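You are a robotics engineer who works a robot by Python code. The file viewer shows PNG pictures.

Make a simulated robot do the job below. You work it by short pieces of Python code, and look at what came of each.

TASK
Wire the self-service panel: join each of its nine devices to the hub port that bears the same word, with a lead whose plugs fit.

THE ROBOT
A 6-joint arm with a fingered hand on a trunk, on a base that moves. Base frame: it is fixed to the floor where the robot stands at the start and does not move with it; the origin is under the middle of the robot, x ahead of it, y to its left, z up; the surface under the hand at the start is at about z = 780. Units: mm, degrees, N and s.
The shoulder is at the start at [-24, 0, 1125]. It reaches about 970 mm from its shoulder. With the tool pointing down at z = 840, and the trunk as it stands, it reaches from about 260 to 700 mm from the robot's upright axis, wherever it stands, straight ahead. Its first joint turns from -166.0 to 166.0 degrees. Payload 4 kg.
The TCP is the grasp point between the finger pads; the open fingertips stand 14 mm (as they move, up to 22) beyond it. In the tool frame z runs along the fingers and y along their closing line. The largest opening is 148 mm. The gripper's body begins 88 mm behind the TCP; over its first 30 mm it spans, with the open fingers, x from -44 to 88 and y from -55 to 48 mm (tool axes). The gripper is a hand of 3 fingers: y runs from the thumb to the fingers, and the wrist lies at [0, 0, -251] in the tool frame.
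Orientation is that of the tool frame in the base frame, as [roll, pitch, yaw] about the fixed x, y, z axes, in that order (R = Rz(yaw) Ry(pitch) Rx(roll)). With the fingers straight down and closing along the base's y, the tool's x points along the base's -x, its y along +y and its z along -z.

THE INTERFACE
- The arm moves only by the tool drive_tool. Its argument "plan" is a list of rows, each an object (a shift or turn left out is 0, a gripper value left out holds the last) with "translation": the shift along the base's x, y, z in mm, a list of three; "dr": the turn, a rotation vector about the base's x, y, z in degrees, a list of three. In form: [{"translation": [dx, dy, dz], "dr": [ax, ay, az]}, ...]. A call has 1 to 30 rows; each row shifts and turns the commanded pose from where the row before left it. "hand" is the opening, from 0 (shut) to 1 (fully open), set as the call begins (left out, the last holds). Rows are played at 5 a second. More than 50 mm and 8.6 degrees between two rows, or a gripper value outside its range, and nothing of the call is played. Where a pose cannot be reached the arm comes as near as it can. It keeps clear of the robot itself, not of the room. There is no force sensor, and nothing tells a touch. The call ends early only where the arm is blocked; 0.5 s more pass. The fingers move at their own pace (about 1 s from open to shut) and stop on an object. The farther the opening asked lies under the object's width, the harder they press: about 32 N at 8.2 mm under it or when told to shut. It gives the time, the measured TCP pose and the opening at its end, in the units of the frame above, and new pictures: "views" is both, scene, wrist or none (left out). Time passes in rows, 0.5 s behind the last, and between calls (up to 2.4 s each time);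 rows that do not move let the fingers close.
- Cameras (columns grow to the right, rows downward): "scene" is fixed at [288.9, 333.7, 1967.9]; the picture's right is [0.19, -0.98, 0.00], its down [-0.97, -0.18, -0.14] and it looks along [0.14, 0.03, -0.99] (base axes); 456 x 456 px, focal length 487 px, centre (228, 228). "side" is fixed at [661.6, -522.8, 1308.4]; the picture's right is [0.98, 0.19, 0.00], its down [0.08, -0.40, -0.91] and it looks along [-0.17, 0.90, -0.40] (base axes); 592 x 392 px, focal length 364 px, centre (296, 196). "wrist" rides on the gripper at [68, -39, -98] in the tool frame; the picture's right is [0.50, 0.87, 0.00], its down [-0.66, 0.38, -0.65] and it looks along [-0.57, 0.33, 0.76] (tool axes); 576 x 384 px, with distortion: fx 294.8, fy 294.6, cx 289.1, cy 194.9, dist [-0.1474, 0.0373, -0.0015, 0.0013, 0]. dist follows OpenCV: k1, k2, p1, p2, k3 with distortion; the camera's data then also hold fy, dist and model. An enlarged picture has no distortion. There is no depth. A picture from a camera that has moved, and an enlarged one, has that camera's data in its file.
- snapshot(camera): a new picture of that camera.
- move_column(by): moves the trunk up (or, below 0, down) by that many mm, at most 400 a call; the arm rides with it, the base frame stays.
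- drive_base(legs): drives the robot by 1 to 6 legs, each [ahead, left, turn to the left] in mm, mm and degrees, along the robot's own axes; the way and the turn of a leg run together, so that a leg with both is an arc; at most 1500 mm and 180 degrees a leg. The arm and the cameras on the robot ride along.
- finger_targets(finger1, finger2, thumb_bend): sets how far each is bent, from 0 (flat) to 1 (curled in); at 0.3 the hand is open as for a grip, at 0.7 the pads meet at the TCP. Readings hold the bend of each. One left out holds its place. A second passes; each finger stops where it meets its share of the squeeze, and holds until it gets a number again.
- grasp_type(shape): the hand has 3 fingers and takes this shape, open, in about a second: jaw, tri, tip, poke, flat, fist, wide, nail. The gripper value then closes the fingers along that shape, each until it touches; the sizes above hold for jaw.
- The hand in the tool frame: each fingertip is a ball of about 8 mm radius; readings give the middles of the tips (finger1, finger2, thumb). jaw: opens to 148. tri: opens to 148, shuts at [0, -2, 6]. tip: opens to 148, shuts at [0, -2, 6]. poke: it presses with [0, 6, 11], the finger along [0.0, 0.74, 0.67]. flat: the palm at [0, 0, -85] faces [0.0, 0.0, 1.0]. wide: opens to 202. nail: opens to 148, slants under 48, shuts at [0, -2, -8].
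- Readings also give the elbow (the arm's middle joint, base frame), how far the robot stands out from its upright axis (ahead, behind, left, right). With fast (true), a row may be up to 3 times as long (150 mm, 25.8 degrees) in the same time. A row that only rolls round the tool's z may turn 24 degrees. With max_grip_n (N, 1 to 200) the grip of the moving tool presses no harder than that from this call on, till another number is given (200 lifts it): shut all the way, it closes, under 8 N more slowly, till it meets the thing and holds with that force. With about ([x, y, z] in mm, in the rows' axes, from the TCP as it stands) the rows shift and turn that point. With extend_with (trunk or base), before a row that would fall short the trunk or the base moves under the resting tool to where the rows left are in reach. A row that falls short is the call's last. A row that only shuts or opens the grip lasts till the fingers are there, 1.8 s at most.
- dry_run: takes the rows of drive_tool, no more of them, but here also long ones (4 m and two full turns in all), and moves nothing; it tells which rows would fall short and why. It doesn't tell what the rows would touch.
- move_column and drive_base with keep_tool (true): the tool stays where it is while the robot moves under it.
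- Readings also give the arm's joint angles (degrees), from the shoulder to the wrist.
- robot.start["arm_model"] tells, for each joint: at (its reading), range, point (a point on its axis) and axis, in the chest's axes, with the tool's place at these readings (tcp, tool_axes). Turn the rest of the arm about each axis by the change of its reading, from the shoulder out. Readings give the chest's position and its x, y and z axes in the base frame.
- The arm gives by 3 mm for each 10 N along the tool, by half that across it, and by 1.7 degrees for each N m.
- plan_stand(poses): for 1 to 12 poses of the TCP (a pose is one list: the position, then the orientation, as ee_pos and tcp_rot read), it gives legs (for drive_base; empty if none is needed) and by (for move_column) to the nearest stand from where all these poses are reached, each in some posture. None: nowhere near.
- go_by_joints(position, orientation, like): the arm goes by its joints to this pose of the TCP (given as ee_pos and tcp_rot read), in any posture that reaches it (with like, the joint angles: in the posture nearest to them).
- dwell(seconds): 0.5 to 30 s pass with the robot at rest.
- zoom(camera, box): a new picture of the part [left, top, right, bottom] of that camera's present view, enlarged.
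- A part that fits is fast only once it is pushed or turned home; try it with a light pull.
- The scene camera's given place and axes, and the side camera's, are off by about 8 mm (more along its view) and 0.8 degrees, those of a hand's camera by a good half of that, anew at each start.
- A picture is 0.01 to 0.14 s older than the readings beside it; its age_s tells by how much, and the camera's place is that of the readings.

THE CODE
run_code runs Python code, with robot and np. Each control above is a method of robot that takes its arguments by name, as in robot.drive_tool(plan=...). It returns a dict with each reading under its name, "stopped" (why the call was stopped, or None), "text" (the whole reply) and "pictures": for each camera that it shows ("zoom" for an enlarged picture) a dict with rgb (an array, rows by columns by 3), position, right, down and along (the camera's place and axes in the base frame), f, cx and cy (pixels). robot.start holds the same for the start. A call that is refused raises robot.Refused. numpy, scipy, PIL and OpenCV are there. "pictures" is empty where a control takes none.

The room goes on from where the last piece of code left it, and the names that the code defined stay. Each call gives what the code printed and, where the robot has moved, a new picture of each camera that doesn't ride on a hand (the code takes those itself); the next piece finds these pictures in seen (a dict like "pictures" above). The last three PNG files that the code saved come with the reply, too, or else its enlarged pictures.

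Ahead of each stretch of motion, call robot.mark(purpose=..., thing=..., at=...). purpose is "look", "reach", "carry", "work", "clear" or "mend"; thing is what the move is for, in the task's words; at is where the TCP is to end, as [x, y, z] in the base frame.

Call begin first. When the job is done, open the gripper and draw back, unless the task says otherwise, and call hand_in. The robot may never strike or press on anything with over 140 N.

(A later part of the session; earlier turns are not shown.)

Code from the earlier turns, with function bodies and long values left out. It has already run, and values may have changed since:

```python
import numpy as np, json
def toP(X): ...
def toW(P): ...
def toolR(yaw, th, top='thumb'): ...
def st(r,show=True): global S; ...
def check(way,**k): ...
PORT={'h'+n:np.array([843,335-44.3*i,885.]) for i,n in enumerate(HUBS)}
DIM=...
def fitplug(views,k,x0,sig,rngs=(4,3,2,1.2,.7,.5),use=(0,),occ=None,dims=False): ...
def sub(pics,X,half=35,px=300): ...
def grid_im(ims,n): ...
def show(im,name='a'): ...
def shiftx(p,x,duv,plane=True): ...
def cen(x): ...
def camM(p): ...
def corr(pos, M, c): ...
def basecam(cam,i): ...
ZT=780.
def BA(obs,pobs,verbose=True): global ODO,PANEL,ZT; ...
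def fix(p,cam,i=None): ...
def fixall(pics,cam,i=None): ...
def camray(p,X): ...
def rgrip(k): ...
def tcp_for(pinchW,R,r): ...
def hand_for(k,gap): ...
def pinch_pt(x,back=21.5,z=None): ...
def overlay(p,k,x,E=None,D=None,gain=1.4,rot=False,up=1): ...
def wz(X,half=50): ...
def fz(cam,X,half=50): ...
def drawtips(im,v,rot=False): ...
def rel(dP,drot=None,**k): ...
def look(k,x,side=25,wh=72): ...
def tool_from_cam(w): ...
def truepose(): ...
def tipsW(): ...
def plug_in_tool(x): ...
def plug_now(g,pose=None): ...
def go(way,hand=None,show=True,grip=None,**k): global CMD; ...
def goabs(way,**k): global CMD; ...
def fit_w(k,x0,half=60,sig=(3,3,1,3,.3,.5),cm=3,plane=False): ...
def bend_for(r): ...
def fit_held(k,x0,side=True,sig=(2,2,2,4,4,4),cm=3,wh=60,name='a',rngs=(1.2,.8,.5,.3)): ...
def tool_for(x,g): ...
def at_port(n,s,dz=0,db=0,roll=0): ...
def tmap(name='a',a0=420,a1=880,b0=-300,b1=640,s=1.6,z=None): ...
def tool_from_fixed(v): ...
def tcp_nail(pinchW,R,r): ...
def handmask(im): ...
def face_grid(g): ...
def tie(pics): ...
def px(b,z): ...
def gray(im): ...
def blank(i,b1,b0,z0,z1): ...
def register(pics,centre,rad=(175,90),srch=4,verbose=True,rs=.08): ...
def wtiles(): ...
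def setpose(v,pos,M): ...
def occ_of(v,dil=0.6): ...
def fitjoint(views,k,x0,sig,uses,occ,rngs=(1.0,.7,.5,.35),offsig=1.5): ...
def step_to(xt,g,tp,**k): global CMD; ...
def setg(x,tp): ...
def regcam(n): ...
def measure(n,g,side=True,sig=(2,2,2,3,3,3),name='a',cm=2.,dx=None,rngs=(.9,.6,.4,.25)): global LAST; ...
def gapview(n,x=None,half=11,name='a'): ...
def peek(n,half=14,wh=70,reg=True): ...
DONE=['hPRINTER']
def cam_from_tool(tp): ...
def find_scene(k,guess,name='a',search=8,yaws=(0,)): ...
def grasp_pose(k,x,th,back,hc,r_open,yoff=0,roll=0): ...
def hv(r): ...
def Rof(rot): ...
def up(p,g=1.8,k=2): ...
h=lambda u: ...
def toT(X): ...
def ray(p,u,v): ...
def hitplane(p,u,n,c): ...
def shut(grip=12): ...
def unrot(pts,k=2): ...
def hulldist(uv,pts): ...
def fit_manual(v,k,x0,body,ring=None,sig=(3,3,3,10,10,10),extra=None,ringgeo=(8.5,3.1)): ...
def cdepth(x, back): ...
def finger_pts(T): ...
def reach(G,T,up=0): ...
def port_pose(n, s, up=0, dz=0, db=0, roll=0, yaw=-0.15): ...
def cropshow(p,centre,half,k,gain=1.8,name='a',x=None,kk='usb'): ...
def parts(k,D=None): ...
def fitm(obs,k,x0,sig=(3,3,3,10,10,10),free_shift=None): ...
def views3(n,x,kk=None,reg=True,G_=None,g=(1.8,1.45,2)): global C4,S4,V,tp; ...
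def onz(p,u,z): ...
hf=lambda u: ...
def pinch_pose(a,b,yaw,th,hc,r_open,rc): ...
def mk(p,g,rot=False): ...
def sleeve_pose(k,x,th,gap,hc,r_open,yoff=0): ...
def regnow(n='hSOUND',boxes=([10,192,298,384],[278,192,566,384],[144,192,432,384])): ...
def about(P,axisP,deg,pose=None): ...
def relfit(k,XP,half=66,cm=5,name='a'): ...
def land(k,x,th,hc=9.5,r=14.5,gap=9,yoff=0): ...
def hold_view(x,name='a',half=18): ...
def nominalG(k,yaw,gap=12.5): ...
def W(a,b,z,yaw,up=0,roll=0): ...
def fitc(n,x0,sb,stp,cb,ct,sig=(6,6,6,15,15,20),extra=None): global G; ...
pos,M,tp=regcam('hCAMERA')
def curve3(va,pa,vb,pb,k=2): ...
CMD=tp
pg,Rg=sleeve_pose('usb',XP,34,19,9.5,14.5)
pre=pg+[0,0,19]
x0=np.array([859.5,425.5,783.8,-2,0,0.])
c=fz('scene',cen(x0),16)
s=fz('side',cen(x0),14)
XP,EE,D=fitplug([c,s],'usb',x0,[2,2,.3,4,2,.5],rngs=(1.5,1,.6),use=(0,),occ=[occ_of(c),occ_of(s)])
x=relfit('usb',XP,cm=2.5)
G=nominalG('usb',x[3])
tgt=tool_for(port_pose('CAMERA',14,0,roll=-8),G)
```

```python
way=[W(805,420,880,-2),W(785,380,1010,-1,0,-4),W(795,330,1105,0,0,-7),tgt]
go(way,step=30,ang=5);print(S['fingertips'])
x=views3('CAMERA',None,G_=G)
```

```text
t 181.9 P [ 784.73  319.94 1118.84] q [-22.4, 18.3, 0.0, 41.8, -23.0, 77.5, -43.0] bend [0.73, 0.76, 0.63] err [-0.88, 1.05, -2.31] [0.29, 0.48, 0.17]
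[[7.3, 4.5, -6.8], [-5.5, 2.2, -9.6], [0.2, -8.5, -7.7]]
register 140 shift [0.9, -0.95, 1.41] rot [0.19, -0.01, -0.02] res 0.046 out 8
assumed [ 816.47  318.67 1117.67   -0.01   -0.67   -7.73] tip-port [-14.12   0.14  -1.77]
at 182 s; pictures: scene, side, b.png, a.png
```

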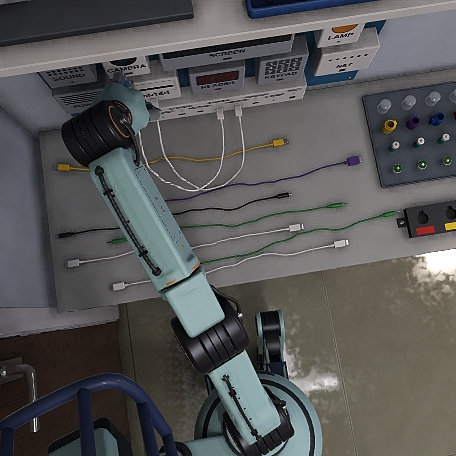

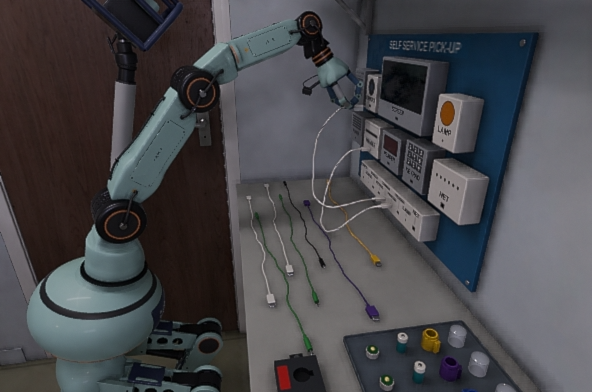

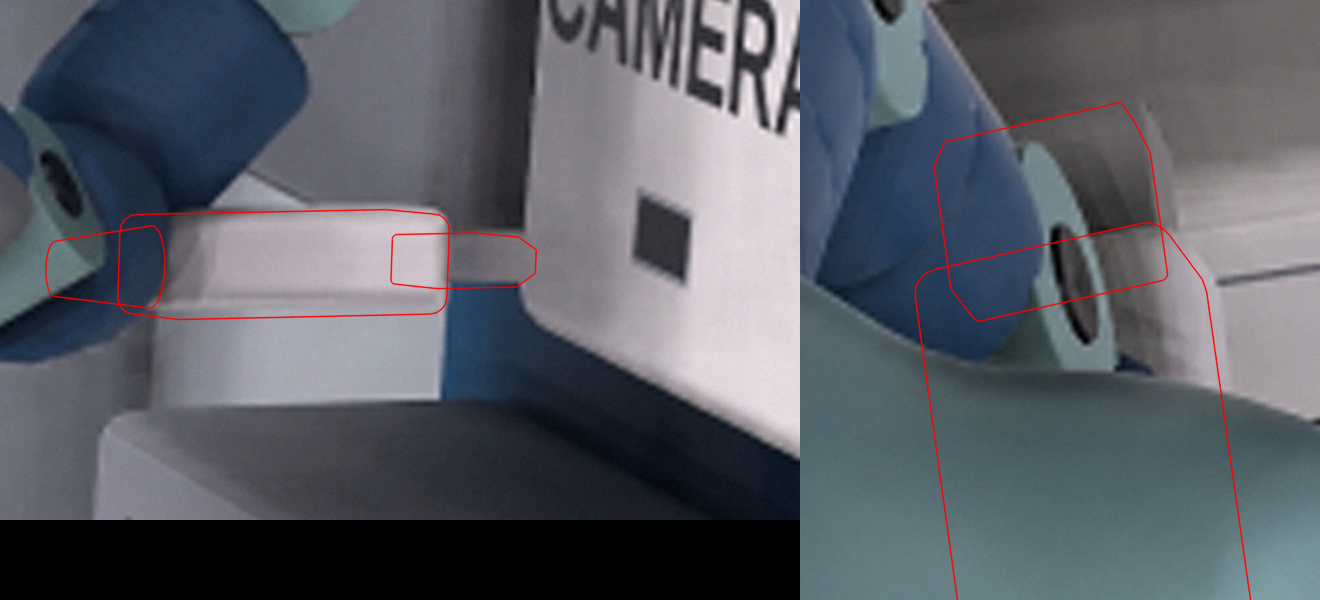

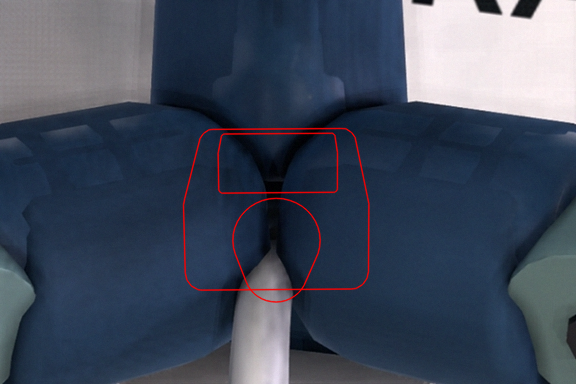

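```python
x=fitc('CAMERA',x,
 [(215,207),(300,206),(400,205),(436,208),(446,225),(446,290),(440,312),(400,315),(300,316),(190,317)],
 [(460,231),(515,230),(535,250),(515,284),(460,285)],
 [(1100,234),(1165,226),(1195,245),(1213,280),(1222,330),(1230,385)],
 [(1060,118),(1143,101),(1168,145),(1178,215)])
```

```text
fit [ 816.3   317.66 1118.16   -2.65   -0.07   -6.14    0.01   -0.01   -0.      0.01] sd [0.3  0.33 0.32 1.13 0.51 0.83] 
 res [0.2, -0.1, 0.2, 2.0, -0.6, 0.2, 1.6, 0.9, 0.3, -0.3, -1.1, 1.2, -0.7, -0.2, -0.3, 0.3, -0.2, 0.8, -0.6, -0.6, 0.2, -0.6, 0.3, 0.1, 0.2]
tips [[-38.3, 7.0, 4.8], [-31.2, -0.9, 12.9], [-38.4, -7.9, 5.8]] theta_eff 33.7 knuckles [-15.8 -12.4]
tip end - port [-14.29  -1.28  -1.19]
at 182 s; pictures: b.png
```

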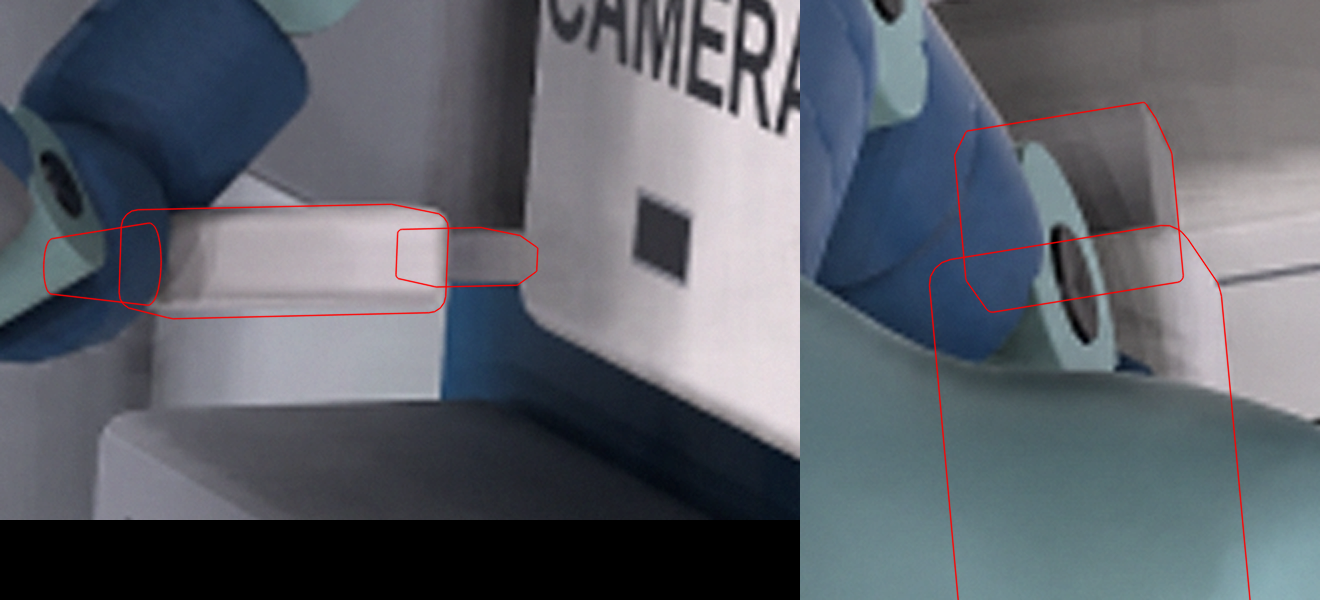

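```python
robot.mark(purpose='work',thing='second white lead plug into the CAMERA device port',at=[float(a) for a in tool_for(port_pose('CAMERA',-9),G)[0]])
step_to(port_pose('CAMERA',1.5,1.5,roll=-1.5,yaw=-0.8),G,tp,step=4.5,ang=2.5);print(S['fingertips'])
x=views3('CAMERA',None,G_=G)
```

```text
t 183.0 P [ 798.15  320.49 1119.24] q [-19.6, 17.6, 0.0, 43.3, -17.4, 72.4, -44.6] bend [0.73, 0.76, 0.63] err [-0.09, 1.71, -0.68] [-0.12, -0.64, -0.34]
[[7.3, 4.5, -6.8], [-5.5, 2.2, -9.6], [0.2, -8.5, -7.7]]
register 78 shift [0.64, -1.58, 1.03] rot [0.03, -0.01, -0.02] res 0.045 out 13
assumed [ 829.63  318.57 1119.71   -1.14    2.11   -1.63] tip-port [-0.97 -0.14  0.7 ]
at 183 s; pictures: scene, side, b.png, a.png
```

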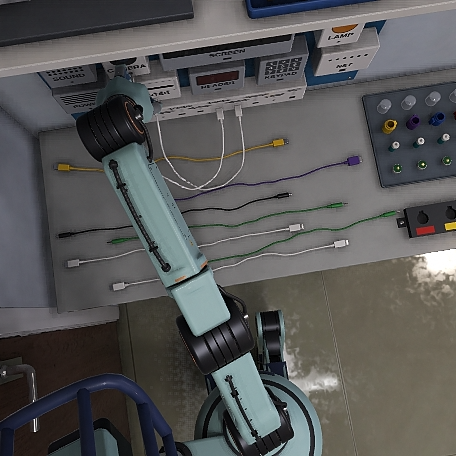

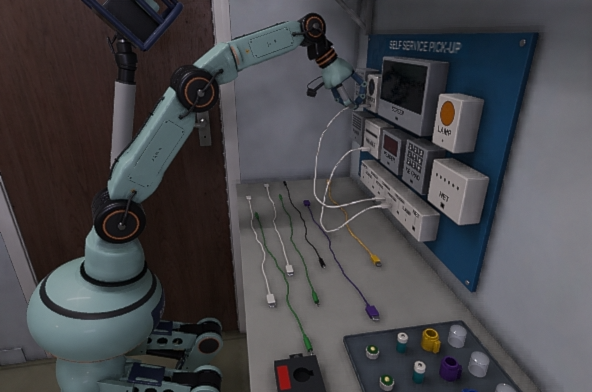

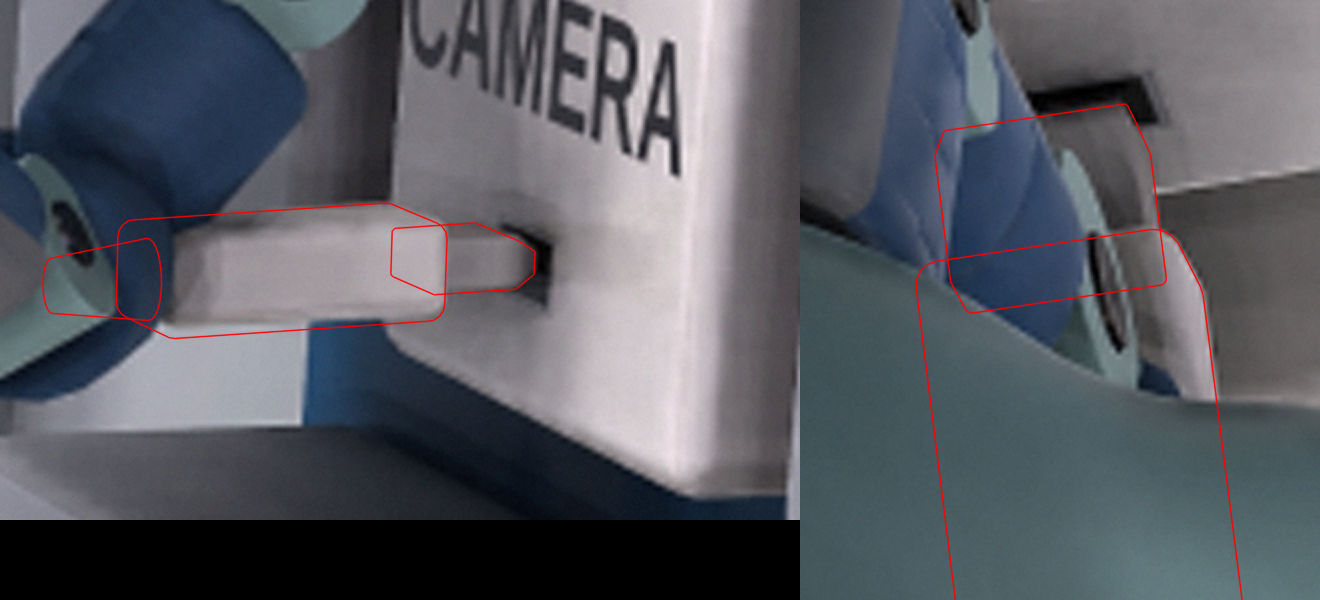

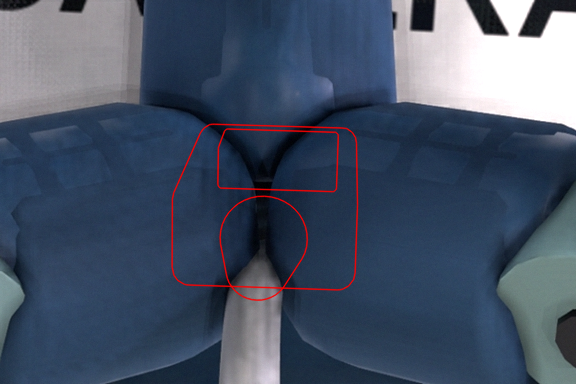

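```python
CMD=tp
go([(CMD[0]+toW([0.7,0,-0.7]),CMD[1]),(CMD[0]+toW([6.5,-0.2,-1.6]),CMD[1])],step=2);print(S['fingertips'])
x=views3('CAMERA',None,G_=G);print('tcp-cmd',toP(tp[0]-CMD[0]))
```

```text
t 184.1 P [ 801.32  318.69 1118.81] q [-19.3, 18.7, 0.0, 41.5, -17.1, 73.0, -45.1] bend [0.73, 0.76, 0.63] err [-3.95, 0.0, 0.21] [0.07, 0.03, 0.07]
[[7.3, 4.5, -6.8], [-5.5, 2.2, -9.6], [0.2, -8.3, -6.5]]
register 77 shift [1.37, -0.04, 0.95] rot [-0.05, -0.03, -0.01] res 0.054 out 13
assumed [ 833.58  318.29 1119.38   -1.1     2.12   -1.57] tip-port [ 2.98 -0.41  0.37]
tcp-cmd [-2.55 -0.1   1.26]
at 184 s; pictures: scene, side, b.png, a.png
```

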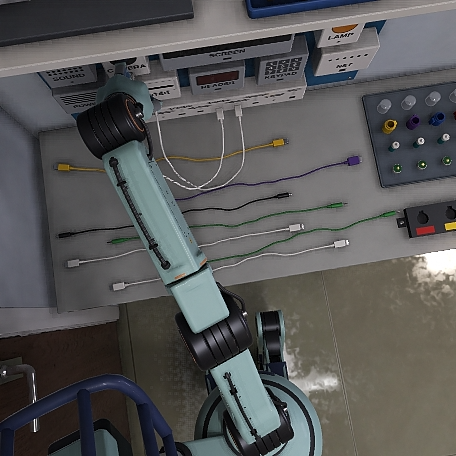

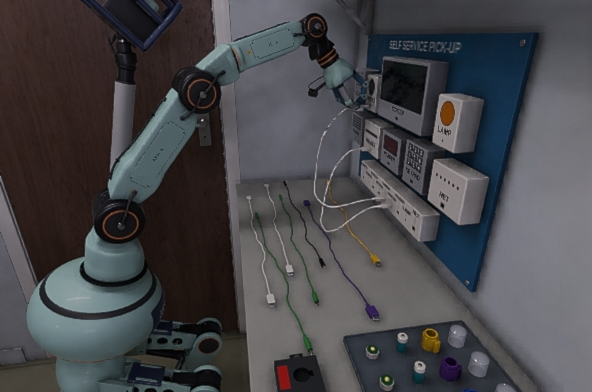

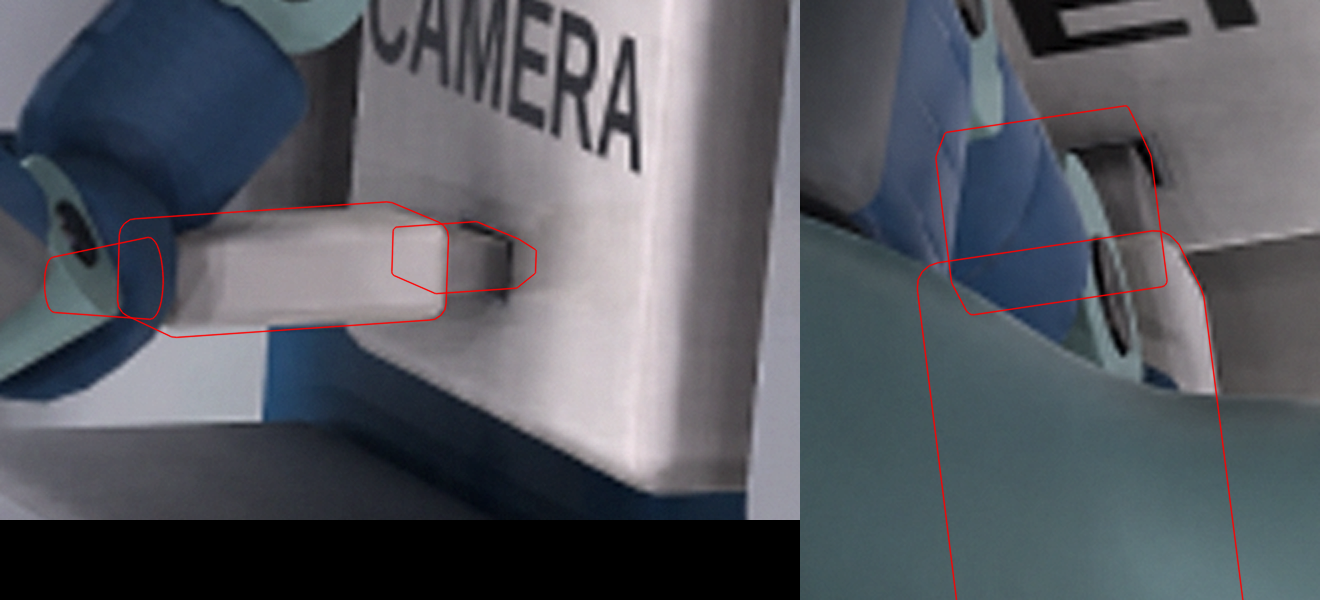

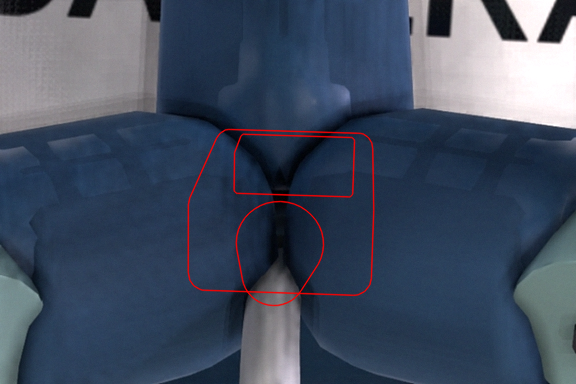

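```python
go([(CMD[0]+toW([2.5,0,-1.2]),CMD[1]),(CMD[0]+toW([9.6,0.1,-1.2]),CMD[1])],step=2);print(S['fingertips'])
x=views3('CAMERA',port_pose('CAMERA',-9));print('tcp-cmd',toP(tp[0]-CMD[0]),toP(tp[0]))
```

```text
t 185.5 P [ 809.23  318.93 1119.05] q [-19.0, 21.1, 0.0, 37.3, -16.7, 74.7, -45.9] bend [0.73, 0.76, 0.63] err [-5.64, 0.14, 1.66] [0.09, 0.06, 0.03]
[[7.3, 4.5, -6.8], [-5.8, 1.9, -10.3], [-0.1, -9.8, -7.2]]
register 65 shift [0.72, 0.04, 0.61] rot [-0.04, -0.02, -0.06] res 0.048 out 11
assumed [ 839.59  318.55 1119.34   -0.15    0.      0.  ] tip-port [9. 0. 0.]
tcp-cmd [-4.9   0.14  2.35] [ 809.97  318.92 1119.75]
at 186 s; pictures: scene, side, b.png, a.png
```

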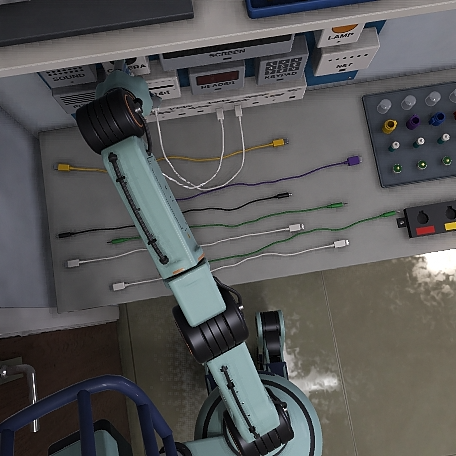

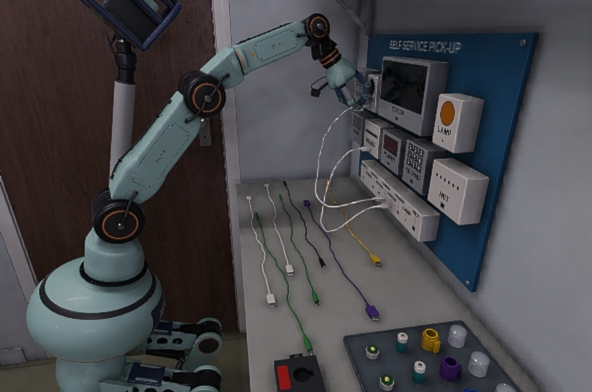

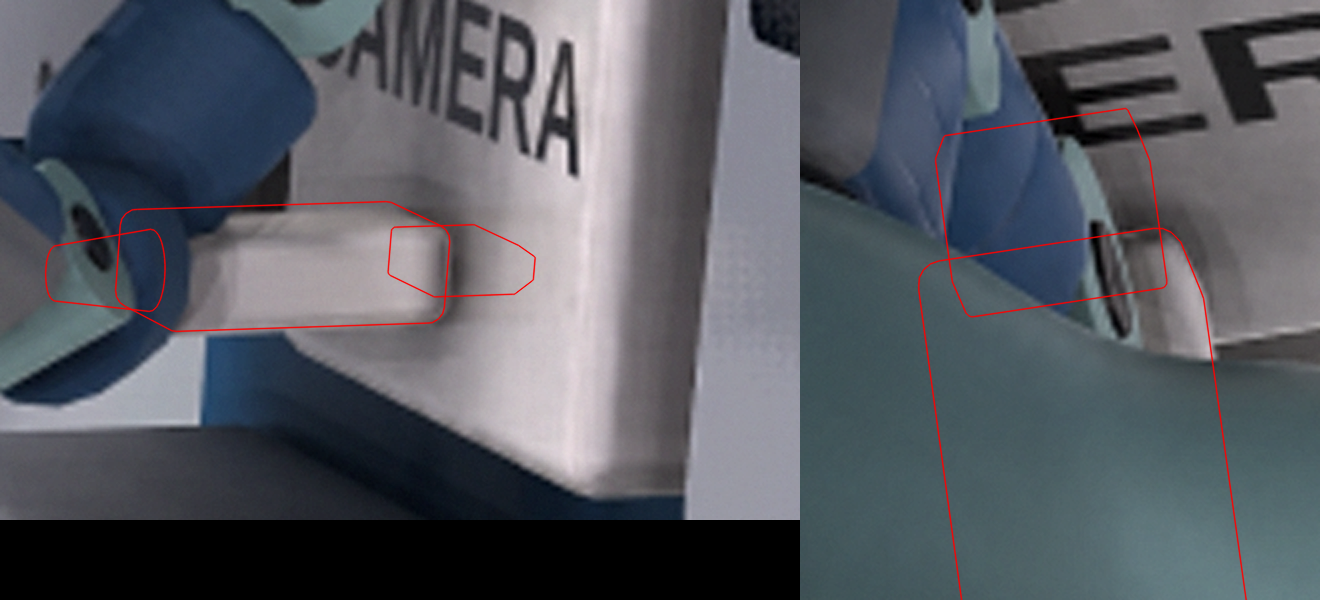

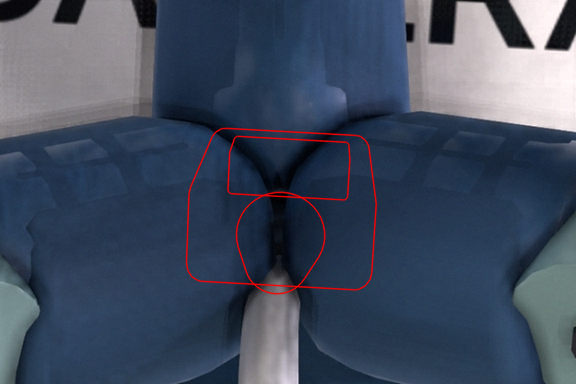

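```python
def pulltilt(n,back=6.6,upz=0,tilt=8):
    P=np.array(PORT[n]);p,R=about(P-[37,0,-3],[0,1,0],-tilt,(CMD[0]+toW([-back,0,upz]),CMD[1]))
    go([(p,R)],step=4,ang=4,show=False);gapview(n,name='b');pos,M,t=regcam(n);print('tcp-cmd',toP(t[0]-CMD[0]));return t
t_=pulltilt('CAMERA',6.6,2.3)
XP,im=find_scene('hdmi',(667,397,90),name=None,yaws=(-6,0,6))
s=fz('side',toW([740,220,930]),85);show(up(s,1.6),'a')
c=fz('scene',toW([720,230,850]),75);show(up(c,1.4),'c')
```

```text
register 50 shift [1.3, -1.28, -0.31] rot [-0.04, 0.0, 0.0] res 0.044 out 7
tcp-cmd [0.45 0.18 0.15]
scene [669.39 401.92 784.52  95.05   0.     0.  ] 0.08
at 187 s; pictures: scene, side, b.png, a.png, c.png
```

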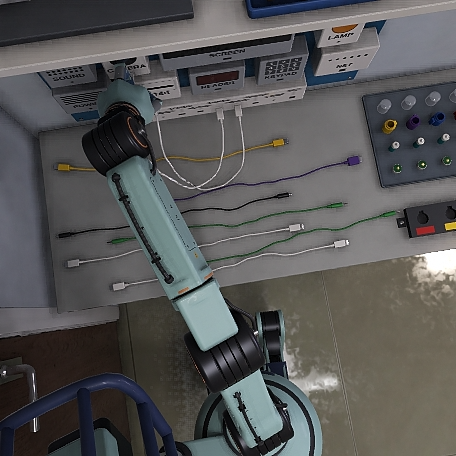

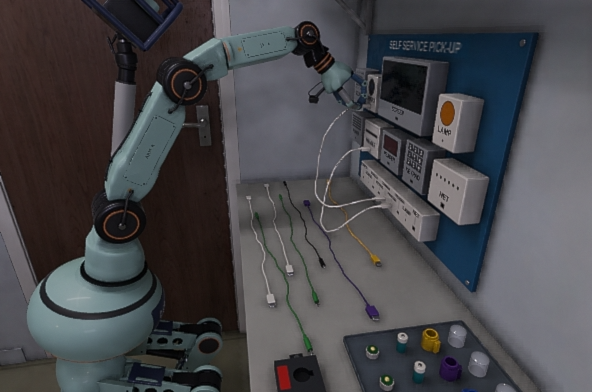

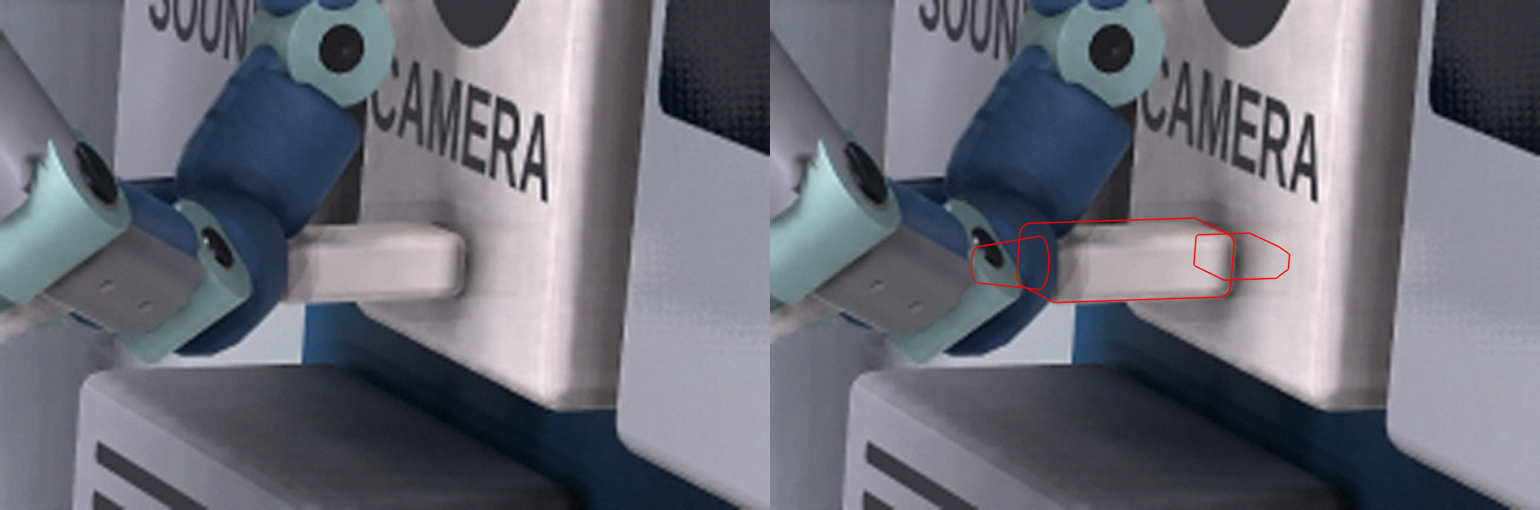

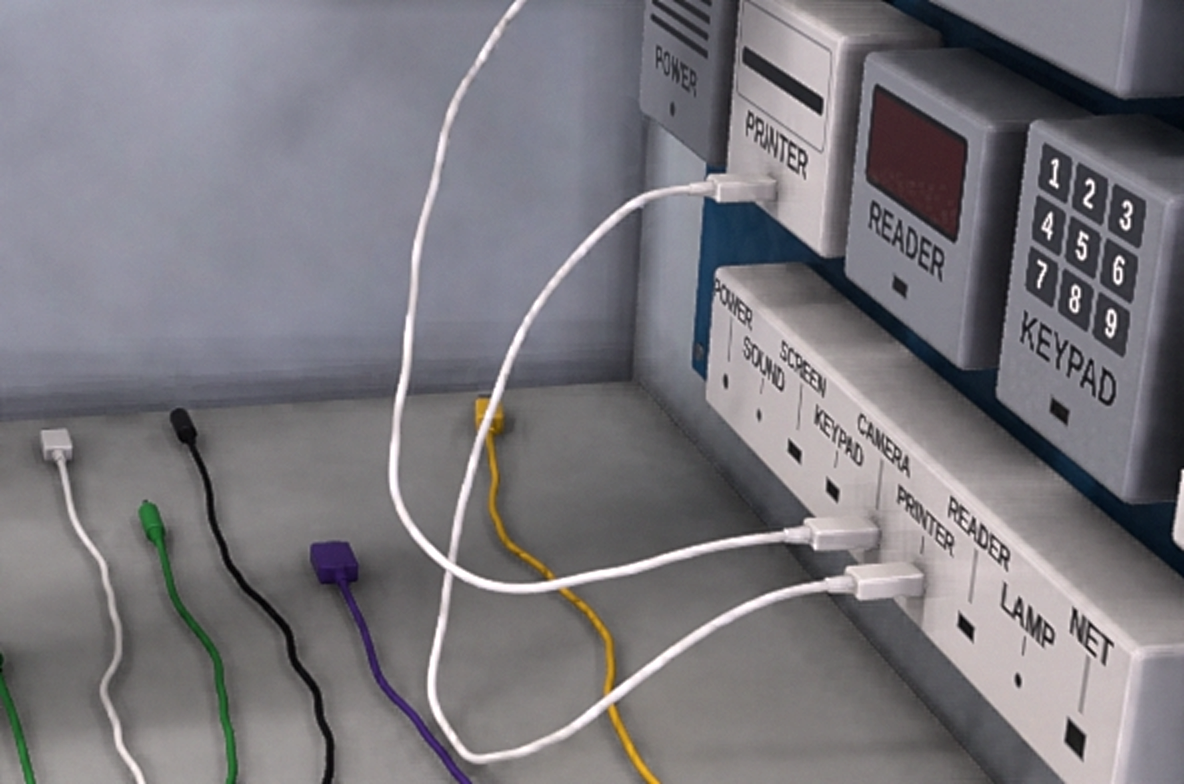

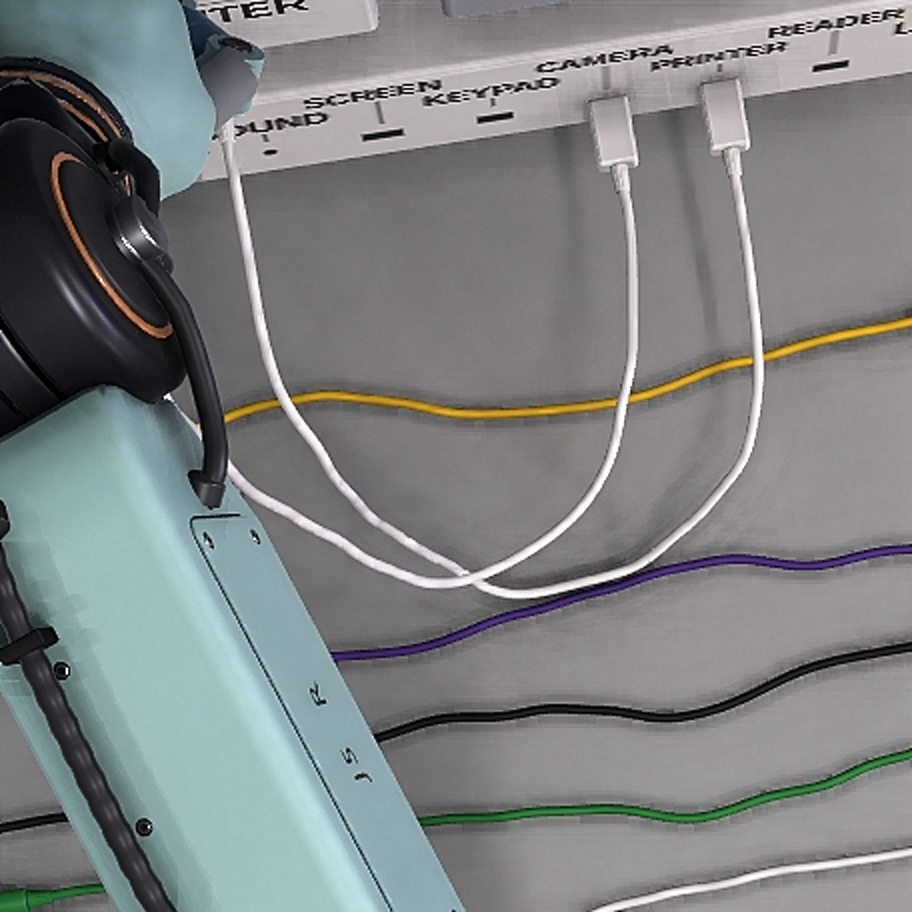

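```python
DONE.append('CAMERA');CMD=t_
KK='hdmi'
x0=np.array([667,397,ZT+5.25,90,0,0.]);s=fz('side',cen(x0),14)
XP,EE,D=fitplug([s],'hdmi',x0,[2,1,.05,3,.01,.01],rngs=(2,1.2,.7,.5));print(XP);show(overlay(s,'hdmi',XP,EE[0][0],gain=1.8))
pg,Rg=sleeve_pose('hdmi',XP,34,19,9.5,14.5,yoff=min(0,87-XP[3]));pre=pg+[0,0,19]
r1=(CMD[0]+toW([-24,0,16]),CMD[1])
way=[r1,(toW([720,375,1100]),toolR(20,40,'f2')),(toW([668,425,940]),toolR(65,35,'f2')),(toW([665,385,840]),Rg),(pre,Rg)]
np.set_printoptions(precision=1);print(check(way,step=40,ang=7)[::2]);np.set_printoptions(precision=2)
```

```text
[664.71 395.31 784.51  89.43   0.     0.  ]
[[ -20.6    9.3   58.3  -22.3   59.3  -40.     0.   791.1  317.7 1134.8  618.3  325.6 1316.7]
 [ -22.3    1.5   71.3  -13.5   54.   -49.7    0.   739.5  354.4 1118.8  577.2  322.7 1307.6]
 [ -21.6   -1.3   79.9   -1.3   49.4  -66.2    0.   709.5  384.8 1084.8  565.8  316.2 1278.8]
 [ -20.    -1.6   86.6   10.6   46.7  -86.1    0.   688.3  405.1 1042.2  567.4  309.3 1240.2]
 [ -17.9    0.7   91.    22.1   46.8 -107.2    0.   673.4  419.6  991.9  581.   302.8 1193.9]
 [ -15.2    5.8   91.9   30.7   50.  -127.4    0.   668.   425.   938.4  608.1  294.2 1144.1]
 [ -10.5   11.9   92.2   36.8   54.7 -148.5    0.   666.4  405.9  879.1  638.3  267.  1086.3]
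 [  -5.4   17.7   93.3   39.6   57.  -164.5    0.   664.8  369.4  817.5  657.4  229.3 1025.5]]
at 187 s; pictures: a.png
```

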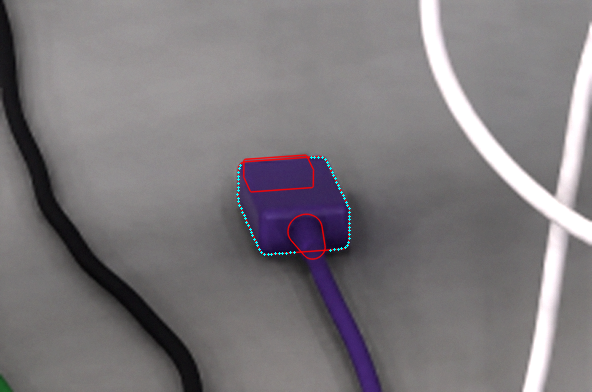

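```python
robot.mark(purpose='clear',thing='CAMERA device plug',at=[float(a) for a in r1[0]])
go([r1],hand=hv(14.5),step=14,show=False)
robot.mark(purpose='reach',thing='purple lead, first plug (SCREEN)',at=[float(a) for a in pg])
go(way[1:],step=42,ang=7.5)
XP2,im=find_scene('hdmi',(XP[0],XP[1],XP[3]),name='b',search=3)
x=relfit('hdmi',XP,cm=4)
```

```text
t 191.2 P [662.75 360.26 804.17] q [-4.3, 18.4, 0.0, 94.0, 40.6, 56.8, -166.6] bend [0.72, 0.72, 0.6] err [-2.05, 0.78, -1.02] [0.28, 0.21, -0.01]
scene [664.51 395.44 784.52  89.    -0.    -0.  ] 0.3
plug in the command frame [664.98 393.97 784.9   90.26   0.09  -0.65] minus scene [ 0.26 -1.34  0.4   0.84] 48
at 191 s; pictures: scene, side, b.png, a.png
```

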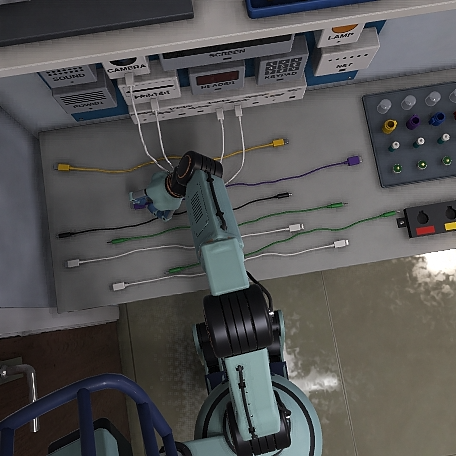

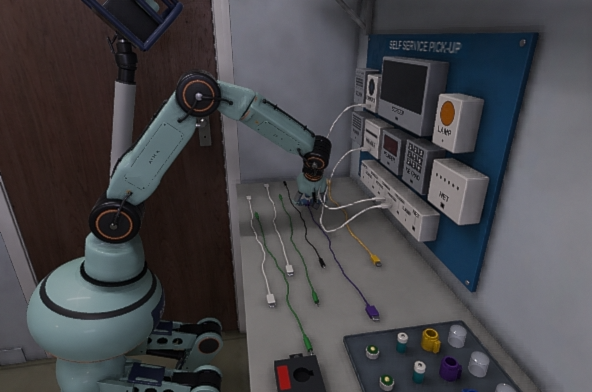

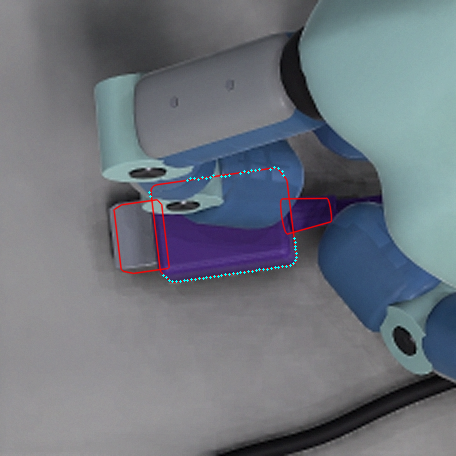

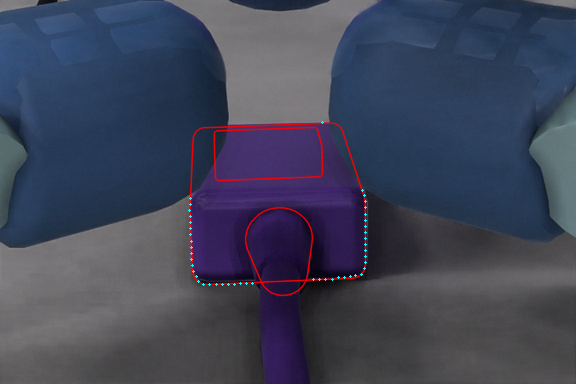

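```python
DIM['hdmi']['tl']=9.0
x[1]+=0.6
go(land('hdmi',x,35.5,hc=9.6,gap=10.5,yoff=87.5-x[3]),step=6,ang=3.5)
shut(12)
G=nominalG('hdmi',87.5)
tgt=tool_for(port_pose('hSCREEN',14,0,roll=-12),G)
robot.mark(purpose='carry',thing='purple lead plug to hub port SCREEN',at=[float(a) for a in tgt[0]])
rel([0,0,22],step=9);print(S['fingertips'])
hold_view(plug_now(G,CMD))
way=[W(640,400,860,72),W(615,320,930,35),W(700,215,955,8,0,-6),W(785,228,925,0,0,-10),tgt]
np.set_printoptions(precision=1);print(check(way,step=30,ang=5)[::2]);np.set_printoptions(precision=2)
```

```text
t 192.7 P [664.37 369.09 787.15] q [-4.6, 20.3, 0.0, 94.8, 43.3, 55.2, -169.9] bend [0.72, 0.72, 0.6] err [-1.24, 1.77, 0.31] [0.05, 0.08, 0.03]
t 193.6 tips [[8.2, 4.9, -7.1], [-6.7, 3.3, -10.1], [-0.3, -9.3, -7.6]] [0.73, 0.75, 0.63] None
t 195.0 P [663.79 368.29 809.97] q [-4.7, 18.5, 0.0, 93.7, 42.0, 57.3, -167.6] bend [0.74, 0.76, 0.63] err [-1.82, 0.98, 1.13] [0.1, 0.01, 0.02]
[[7.6, 6.0, -7.1], [-5.2, 3.2, -9.2], [0.6, -9.0, -8.5]]
[[  -4.9   16.2   96.3   42.5   55.3 -165.5    0.   658.3  369.3  819.2  645.   224.2 1023.5]
 [  -6.5    7.3  104.5   43.2   49.2 -156.3    0.   634.4  371.8  853.3  596.4  231.  1057.7]
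 [  -7.3    0.8  109.5   42.3   44.1 -146.3    0.   623.   363.7  878.2  561.4  231.6 1082.5]
 [  -7.3   -5.3  114.    39.7   39.7 -135.6    0.   611.   346.3  899.3  527.7  226.8 1103.6]
 [  -7.   -11.   117.7   35.1   36.  -123.4    0.   599.3  324.4  916.9  496.7  220.9 1121.3]
 [  -7.2  -15.6  120.5   27.7   32.7 -108.5    0.   590.   303.   930.9  471.1  218.6 1135.2]
 [  -6.9  -17.1  119.8   15.5   30.6  -91.2    0.   599.8  272.5  943.1  466.3  216.4 1148.1]
 [  -4.7  -14.   114.7    4.6   30.4  -76.4    0.   634.7  233.2  953.   491.5  207.7 1157.6]
 [  -5.3   -8.4  108.    -9.7   31.3  -57.8    0.   676.7  209.2  955.8  529.3  213.8 1158.9]
 [  -9.5    1.7   98.4  -24.6   33.8  -39.8    0.   734.7  221.8  936.8  588.1  248.9 1138.8]
 [ -11.9   10.7   91.6  -33.7   34.6  -29.8    0.   778.7  236.2  900.8  633.1  277.3 1101. ]]
at 195 s; pictures: scene, side, a.png
```

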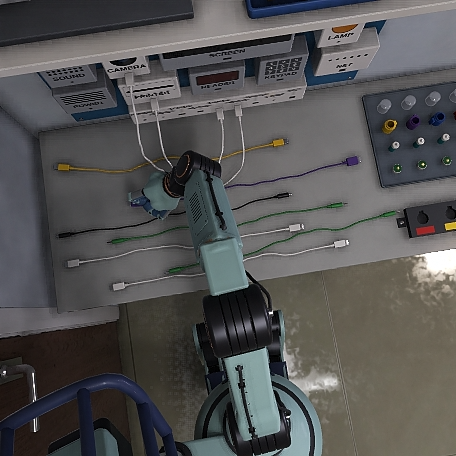

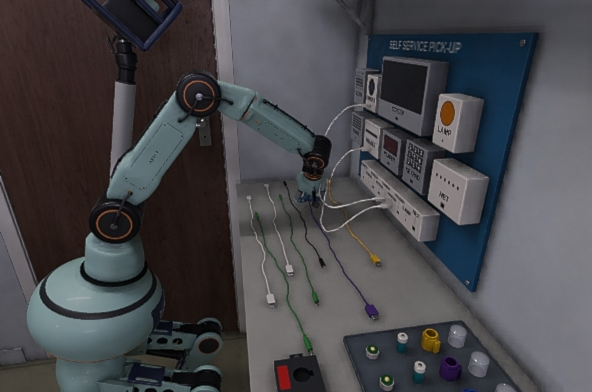

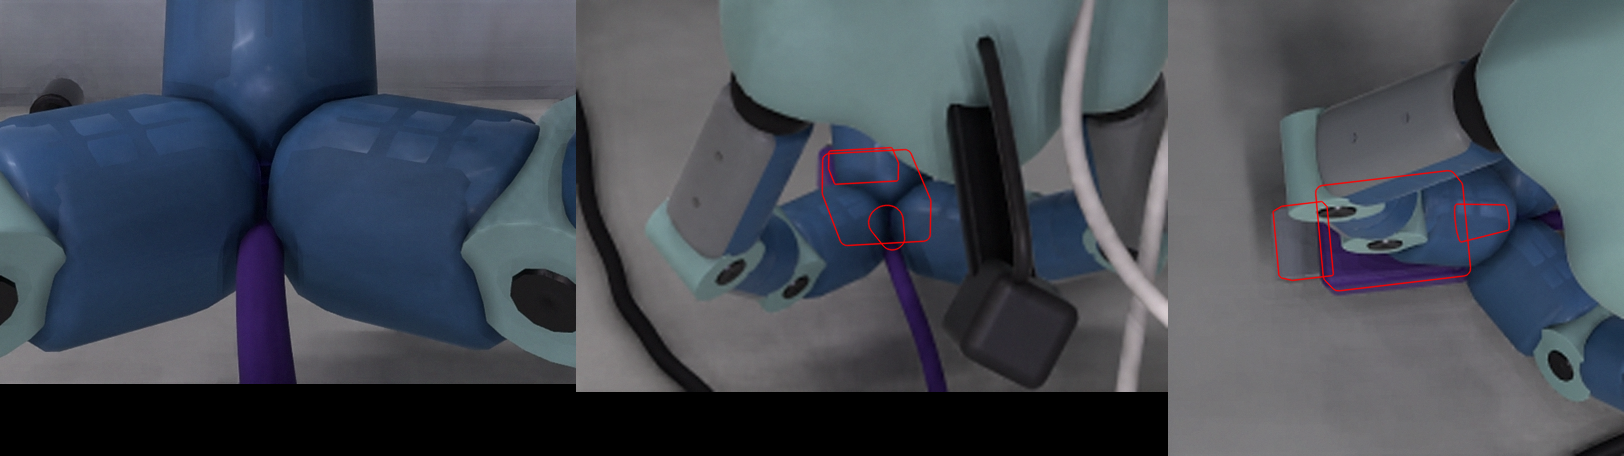

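```python
way=[W(640,400,860,72),W(610,310,930,35),W(695,200,955,8,0,-5),W(785,222,928,0,0,-10),tgt]
go(way,step=32,ang=5.5);print(S['fingertips'])
x=views3('hSCREEN',None,G_=G)
```

```text
t 199.7 P [785.16 239.69 891.35] q [-12.4, 12.2, 0.0, 90.7, -35.3, 34.3, -28.1] bend [0.74, 0.76, 0.63] err [-0.33, 0.82, 0.82] [0.24, -0.24, 0.08]
[[7.6, 6.0, -7.1], [-4.6, 2.7, -9.3], [-0.3, -9.0, -7.4]]
register 80 shift [0.87, -0.62, -0.78] rot [-0.03, -0.04, 0.01] res 0.03 out 0
assumed [816.94 238.68 889.52  -0.1    0.28 -11.76] tip-port [-13.43   0.17   0.32]
at 200 s; pictures: scene, side, b.png, a.png
```

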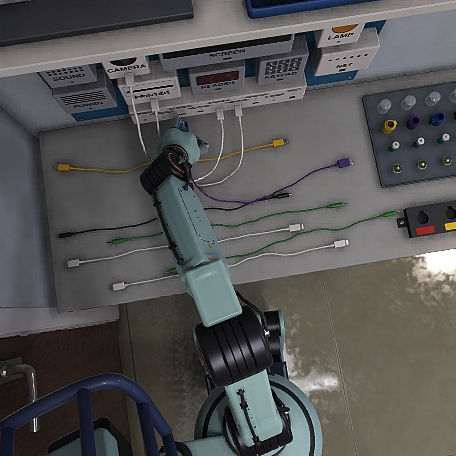

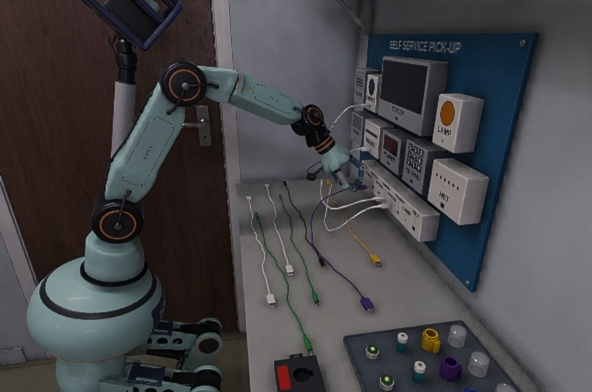

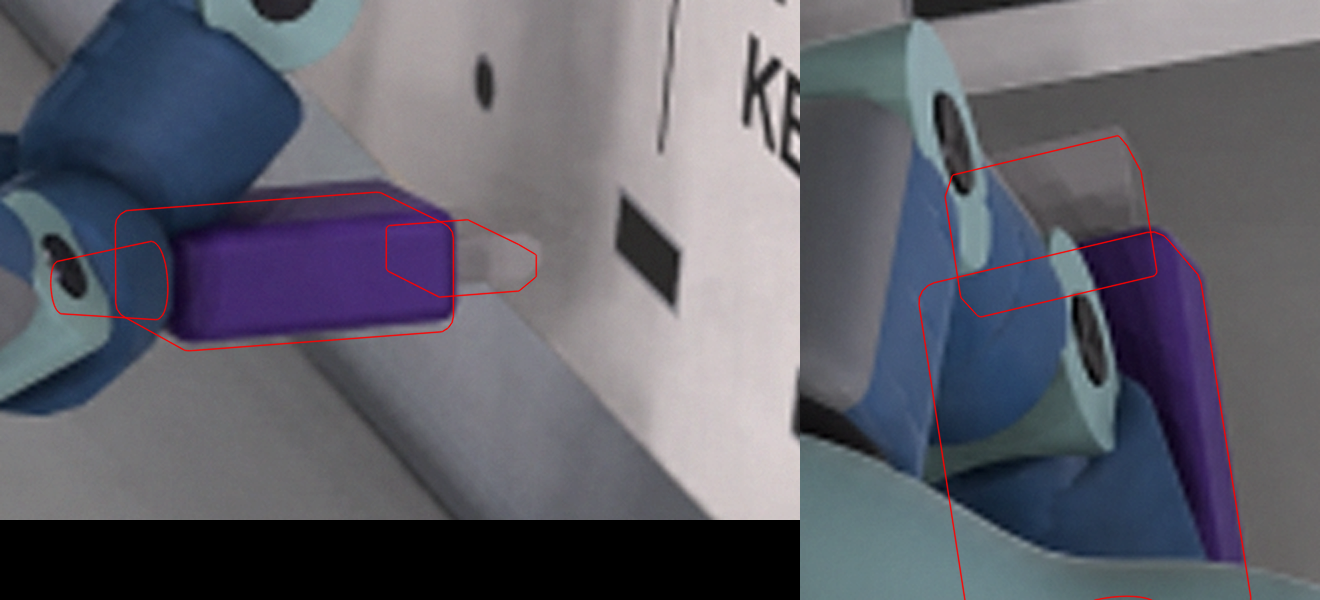

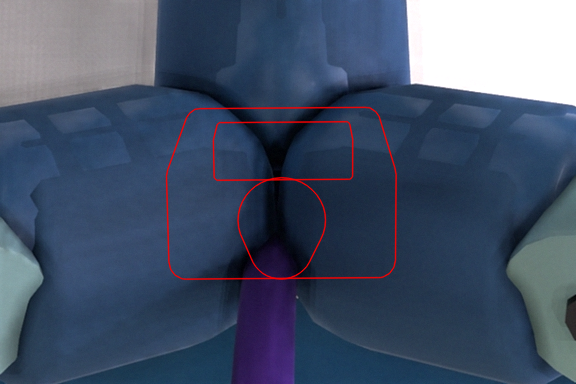

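```python
x=fitc('hSCREEN',x,
 [(255,189),(320,185),(380,181),(420,196),(450,212),(456,260),(454,310),(440,321),(350,328),(260,336),(195,341)],
 [(525,233),(541,245),(541,270),(520,287),(470,288)],
 [(1095,243),(1150,228),(1175,240),(1200,272),(1215,370),(1230,470),(1244,555)],
 [(1000,158),(1060,143),(1120,127),(1140,165),(1150,220)])
robot.mark(purpose='work',thing='purple lead plug into hub port SCREEN',at=[float(a) for a in tool_for(port_pose('hSCREEN',-9),G)[0]])
```

```text
fit [817.08 238.45 890.63  -0.5    0.4  -11.15   0.16  -0.05  -0.01   0.17] sd [0.32 0.32 0.38 0.51 0.58 0.65] 
 res [0.2, -0.1, -0.3, 1.1, 1.1, -0.5, -0.9, -0.4, -0.3, 0.2, 0.3, 0.7, 0.2, 1.0, 1.9, 1.0, -1.2, -0.2, 0.3, 0.2, -0.2, -0.2, 0.2, -0.2, 0.2, 1.0, -0.5, -0.2]
tips [[-38.1, 9.2, 3.9], [-32.1, 0.4, 11.0], [-38.7, -7.7, 4.0]] theta_eff 35.5 knuckles [-17.2 -14.8]
tip end - port [-13.3   -0.11   1.45]
at 200 s; pictures: b.png
```

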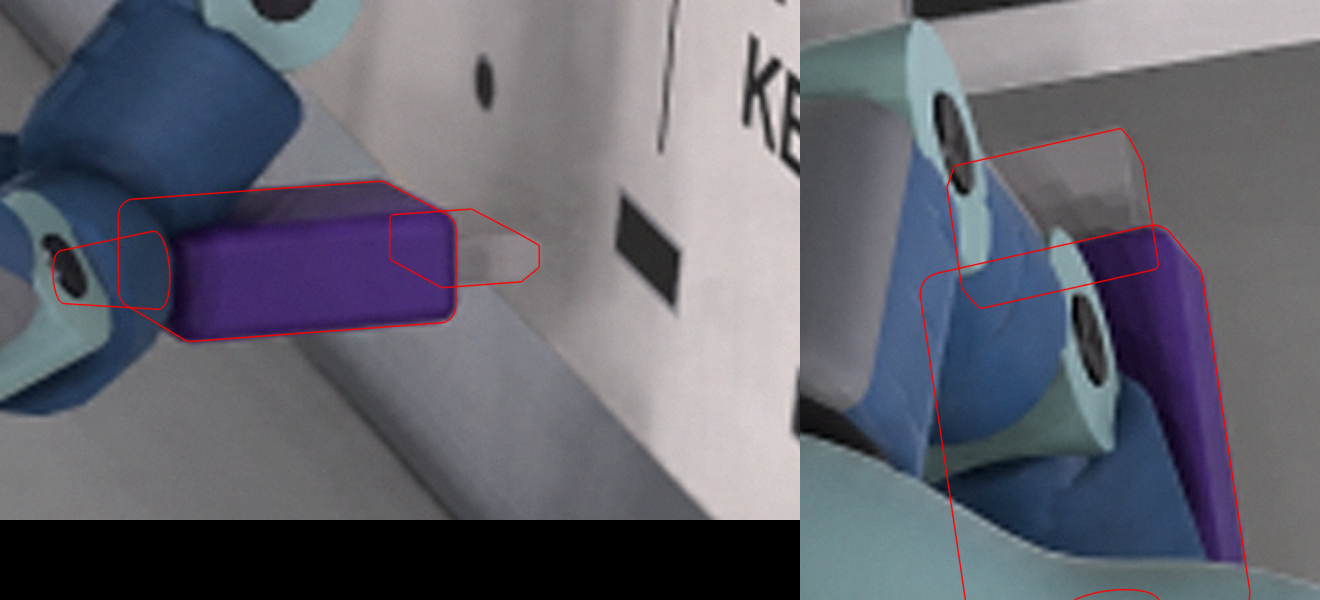

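```python
robot.mark(purpose='work',thing='purple lead plug into hub port SCREEN',at=[float(v) for v in tool_for(port_pose('hSCREEN',-9),G)[0]])
step_to(port_pose('hSCREEN',1.5,0,roll=-1.5),G,tp,step=4,ang=2.5)
x=views3('hSCREEN',None,G_=G)
```

```text
t 201.1 P [796.01 240.15 888.46] q [-8.0, 12.9, 0.0, 88.6, -15.1, 30.8, -43.0] bend [0.74, 0.76, 0.63] err [-1.84, 1.32, -1.08] [-0.06, 0.37, -0.1]
register 67 shift [0.72, -1.01, 1.03] rot [-0.05, -0.02, -0.0] res 0.018 out 0
assumed [827.78 238.72 889.14  -0.27  -0.32  -1.56] tip-port [-2.59  0.18 -0.16]
at 201 s; pictures: scene, side, b.png, a.png
```

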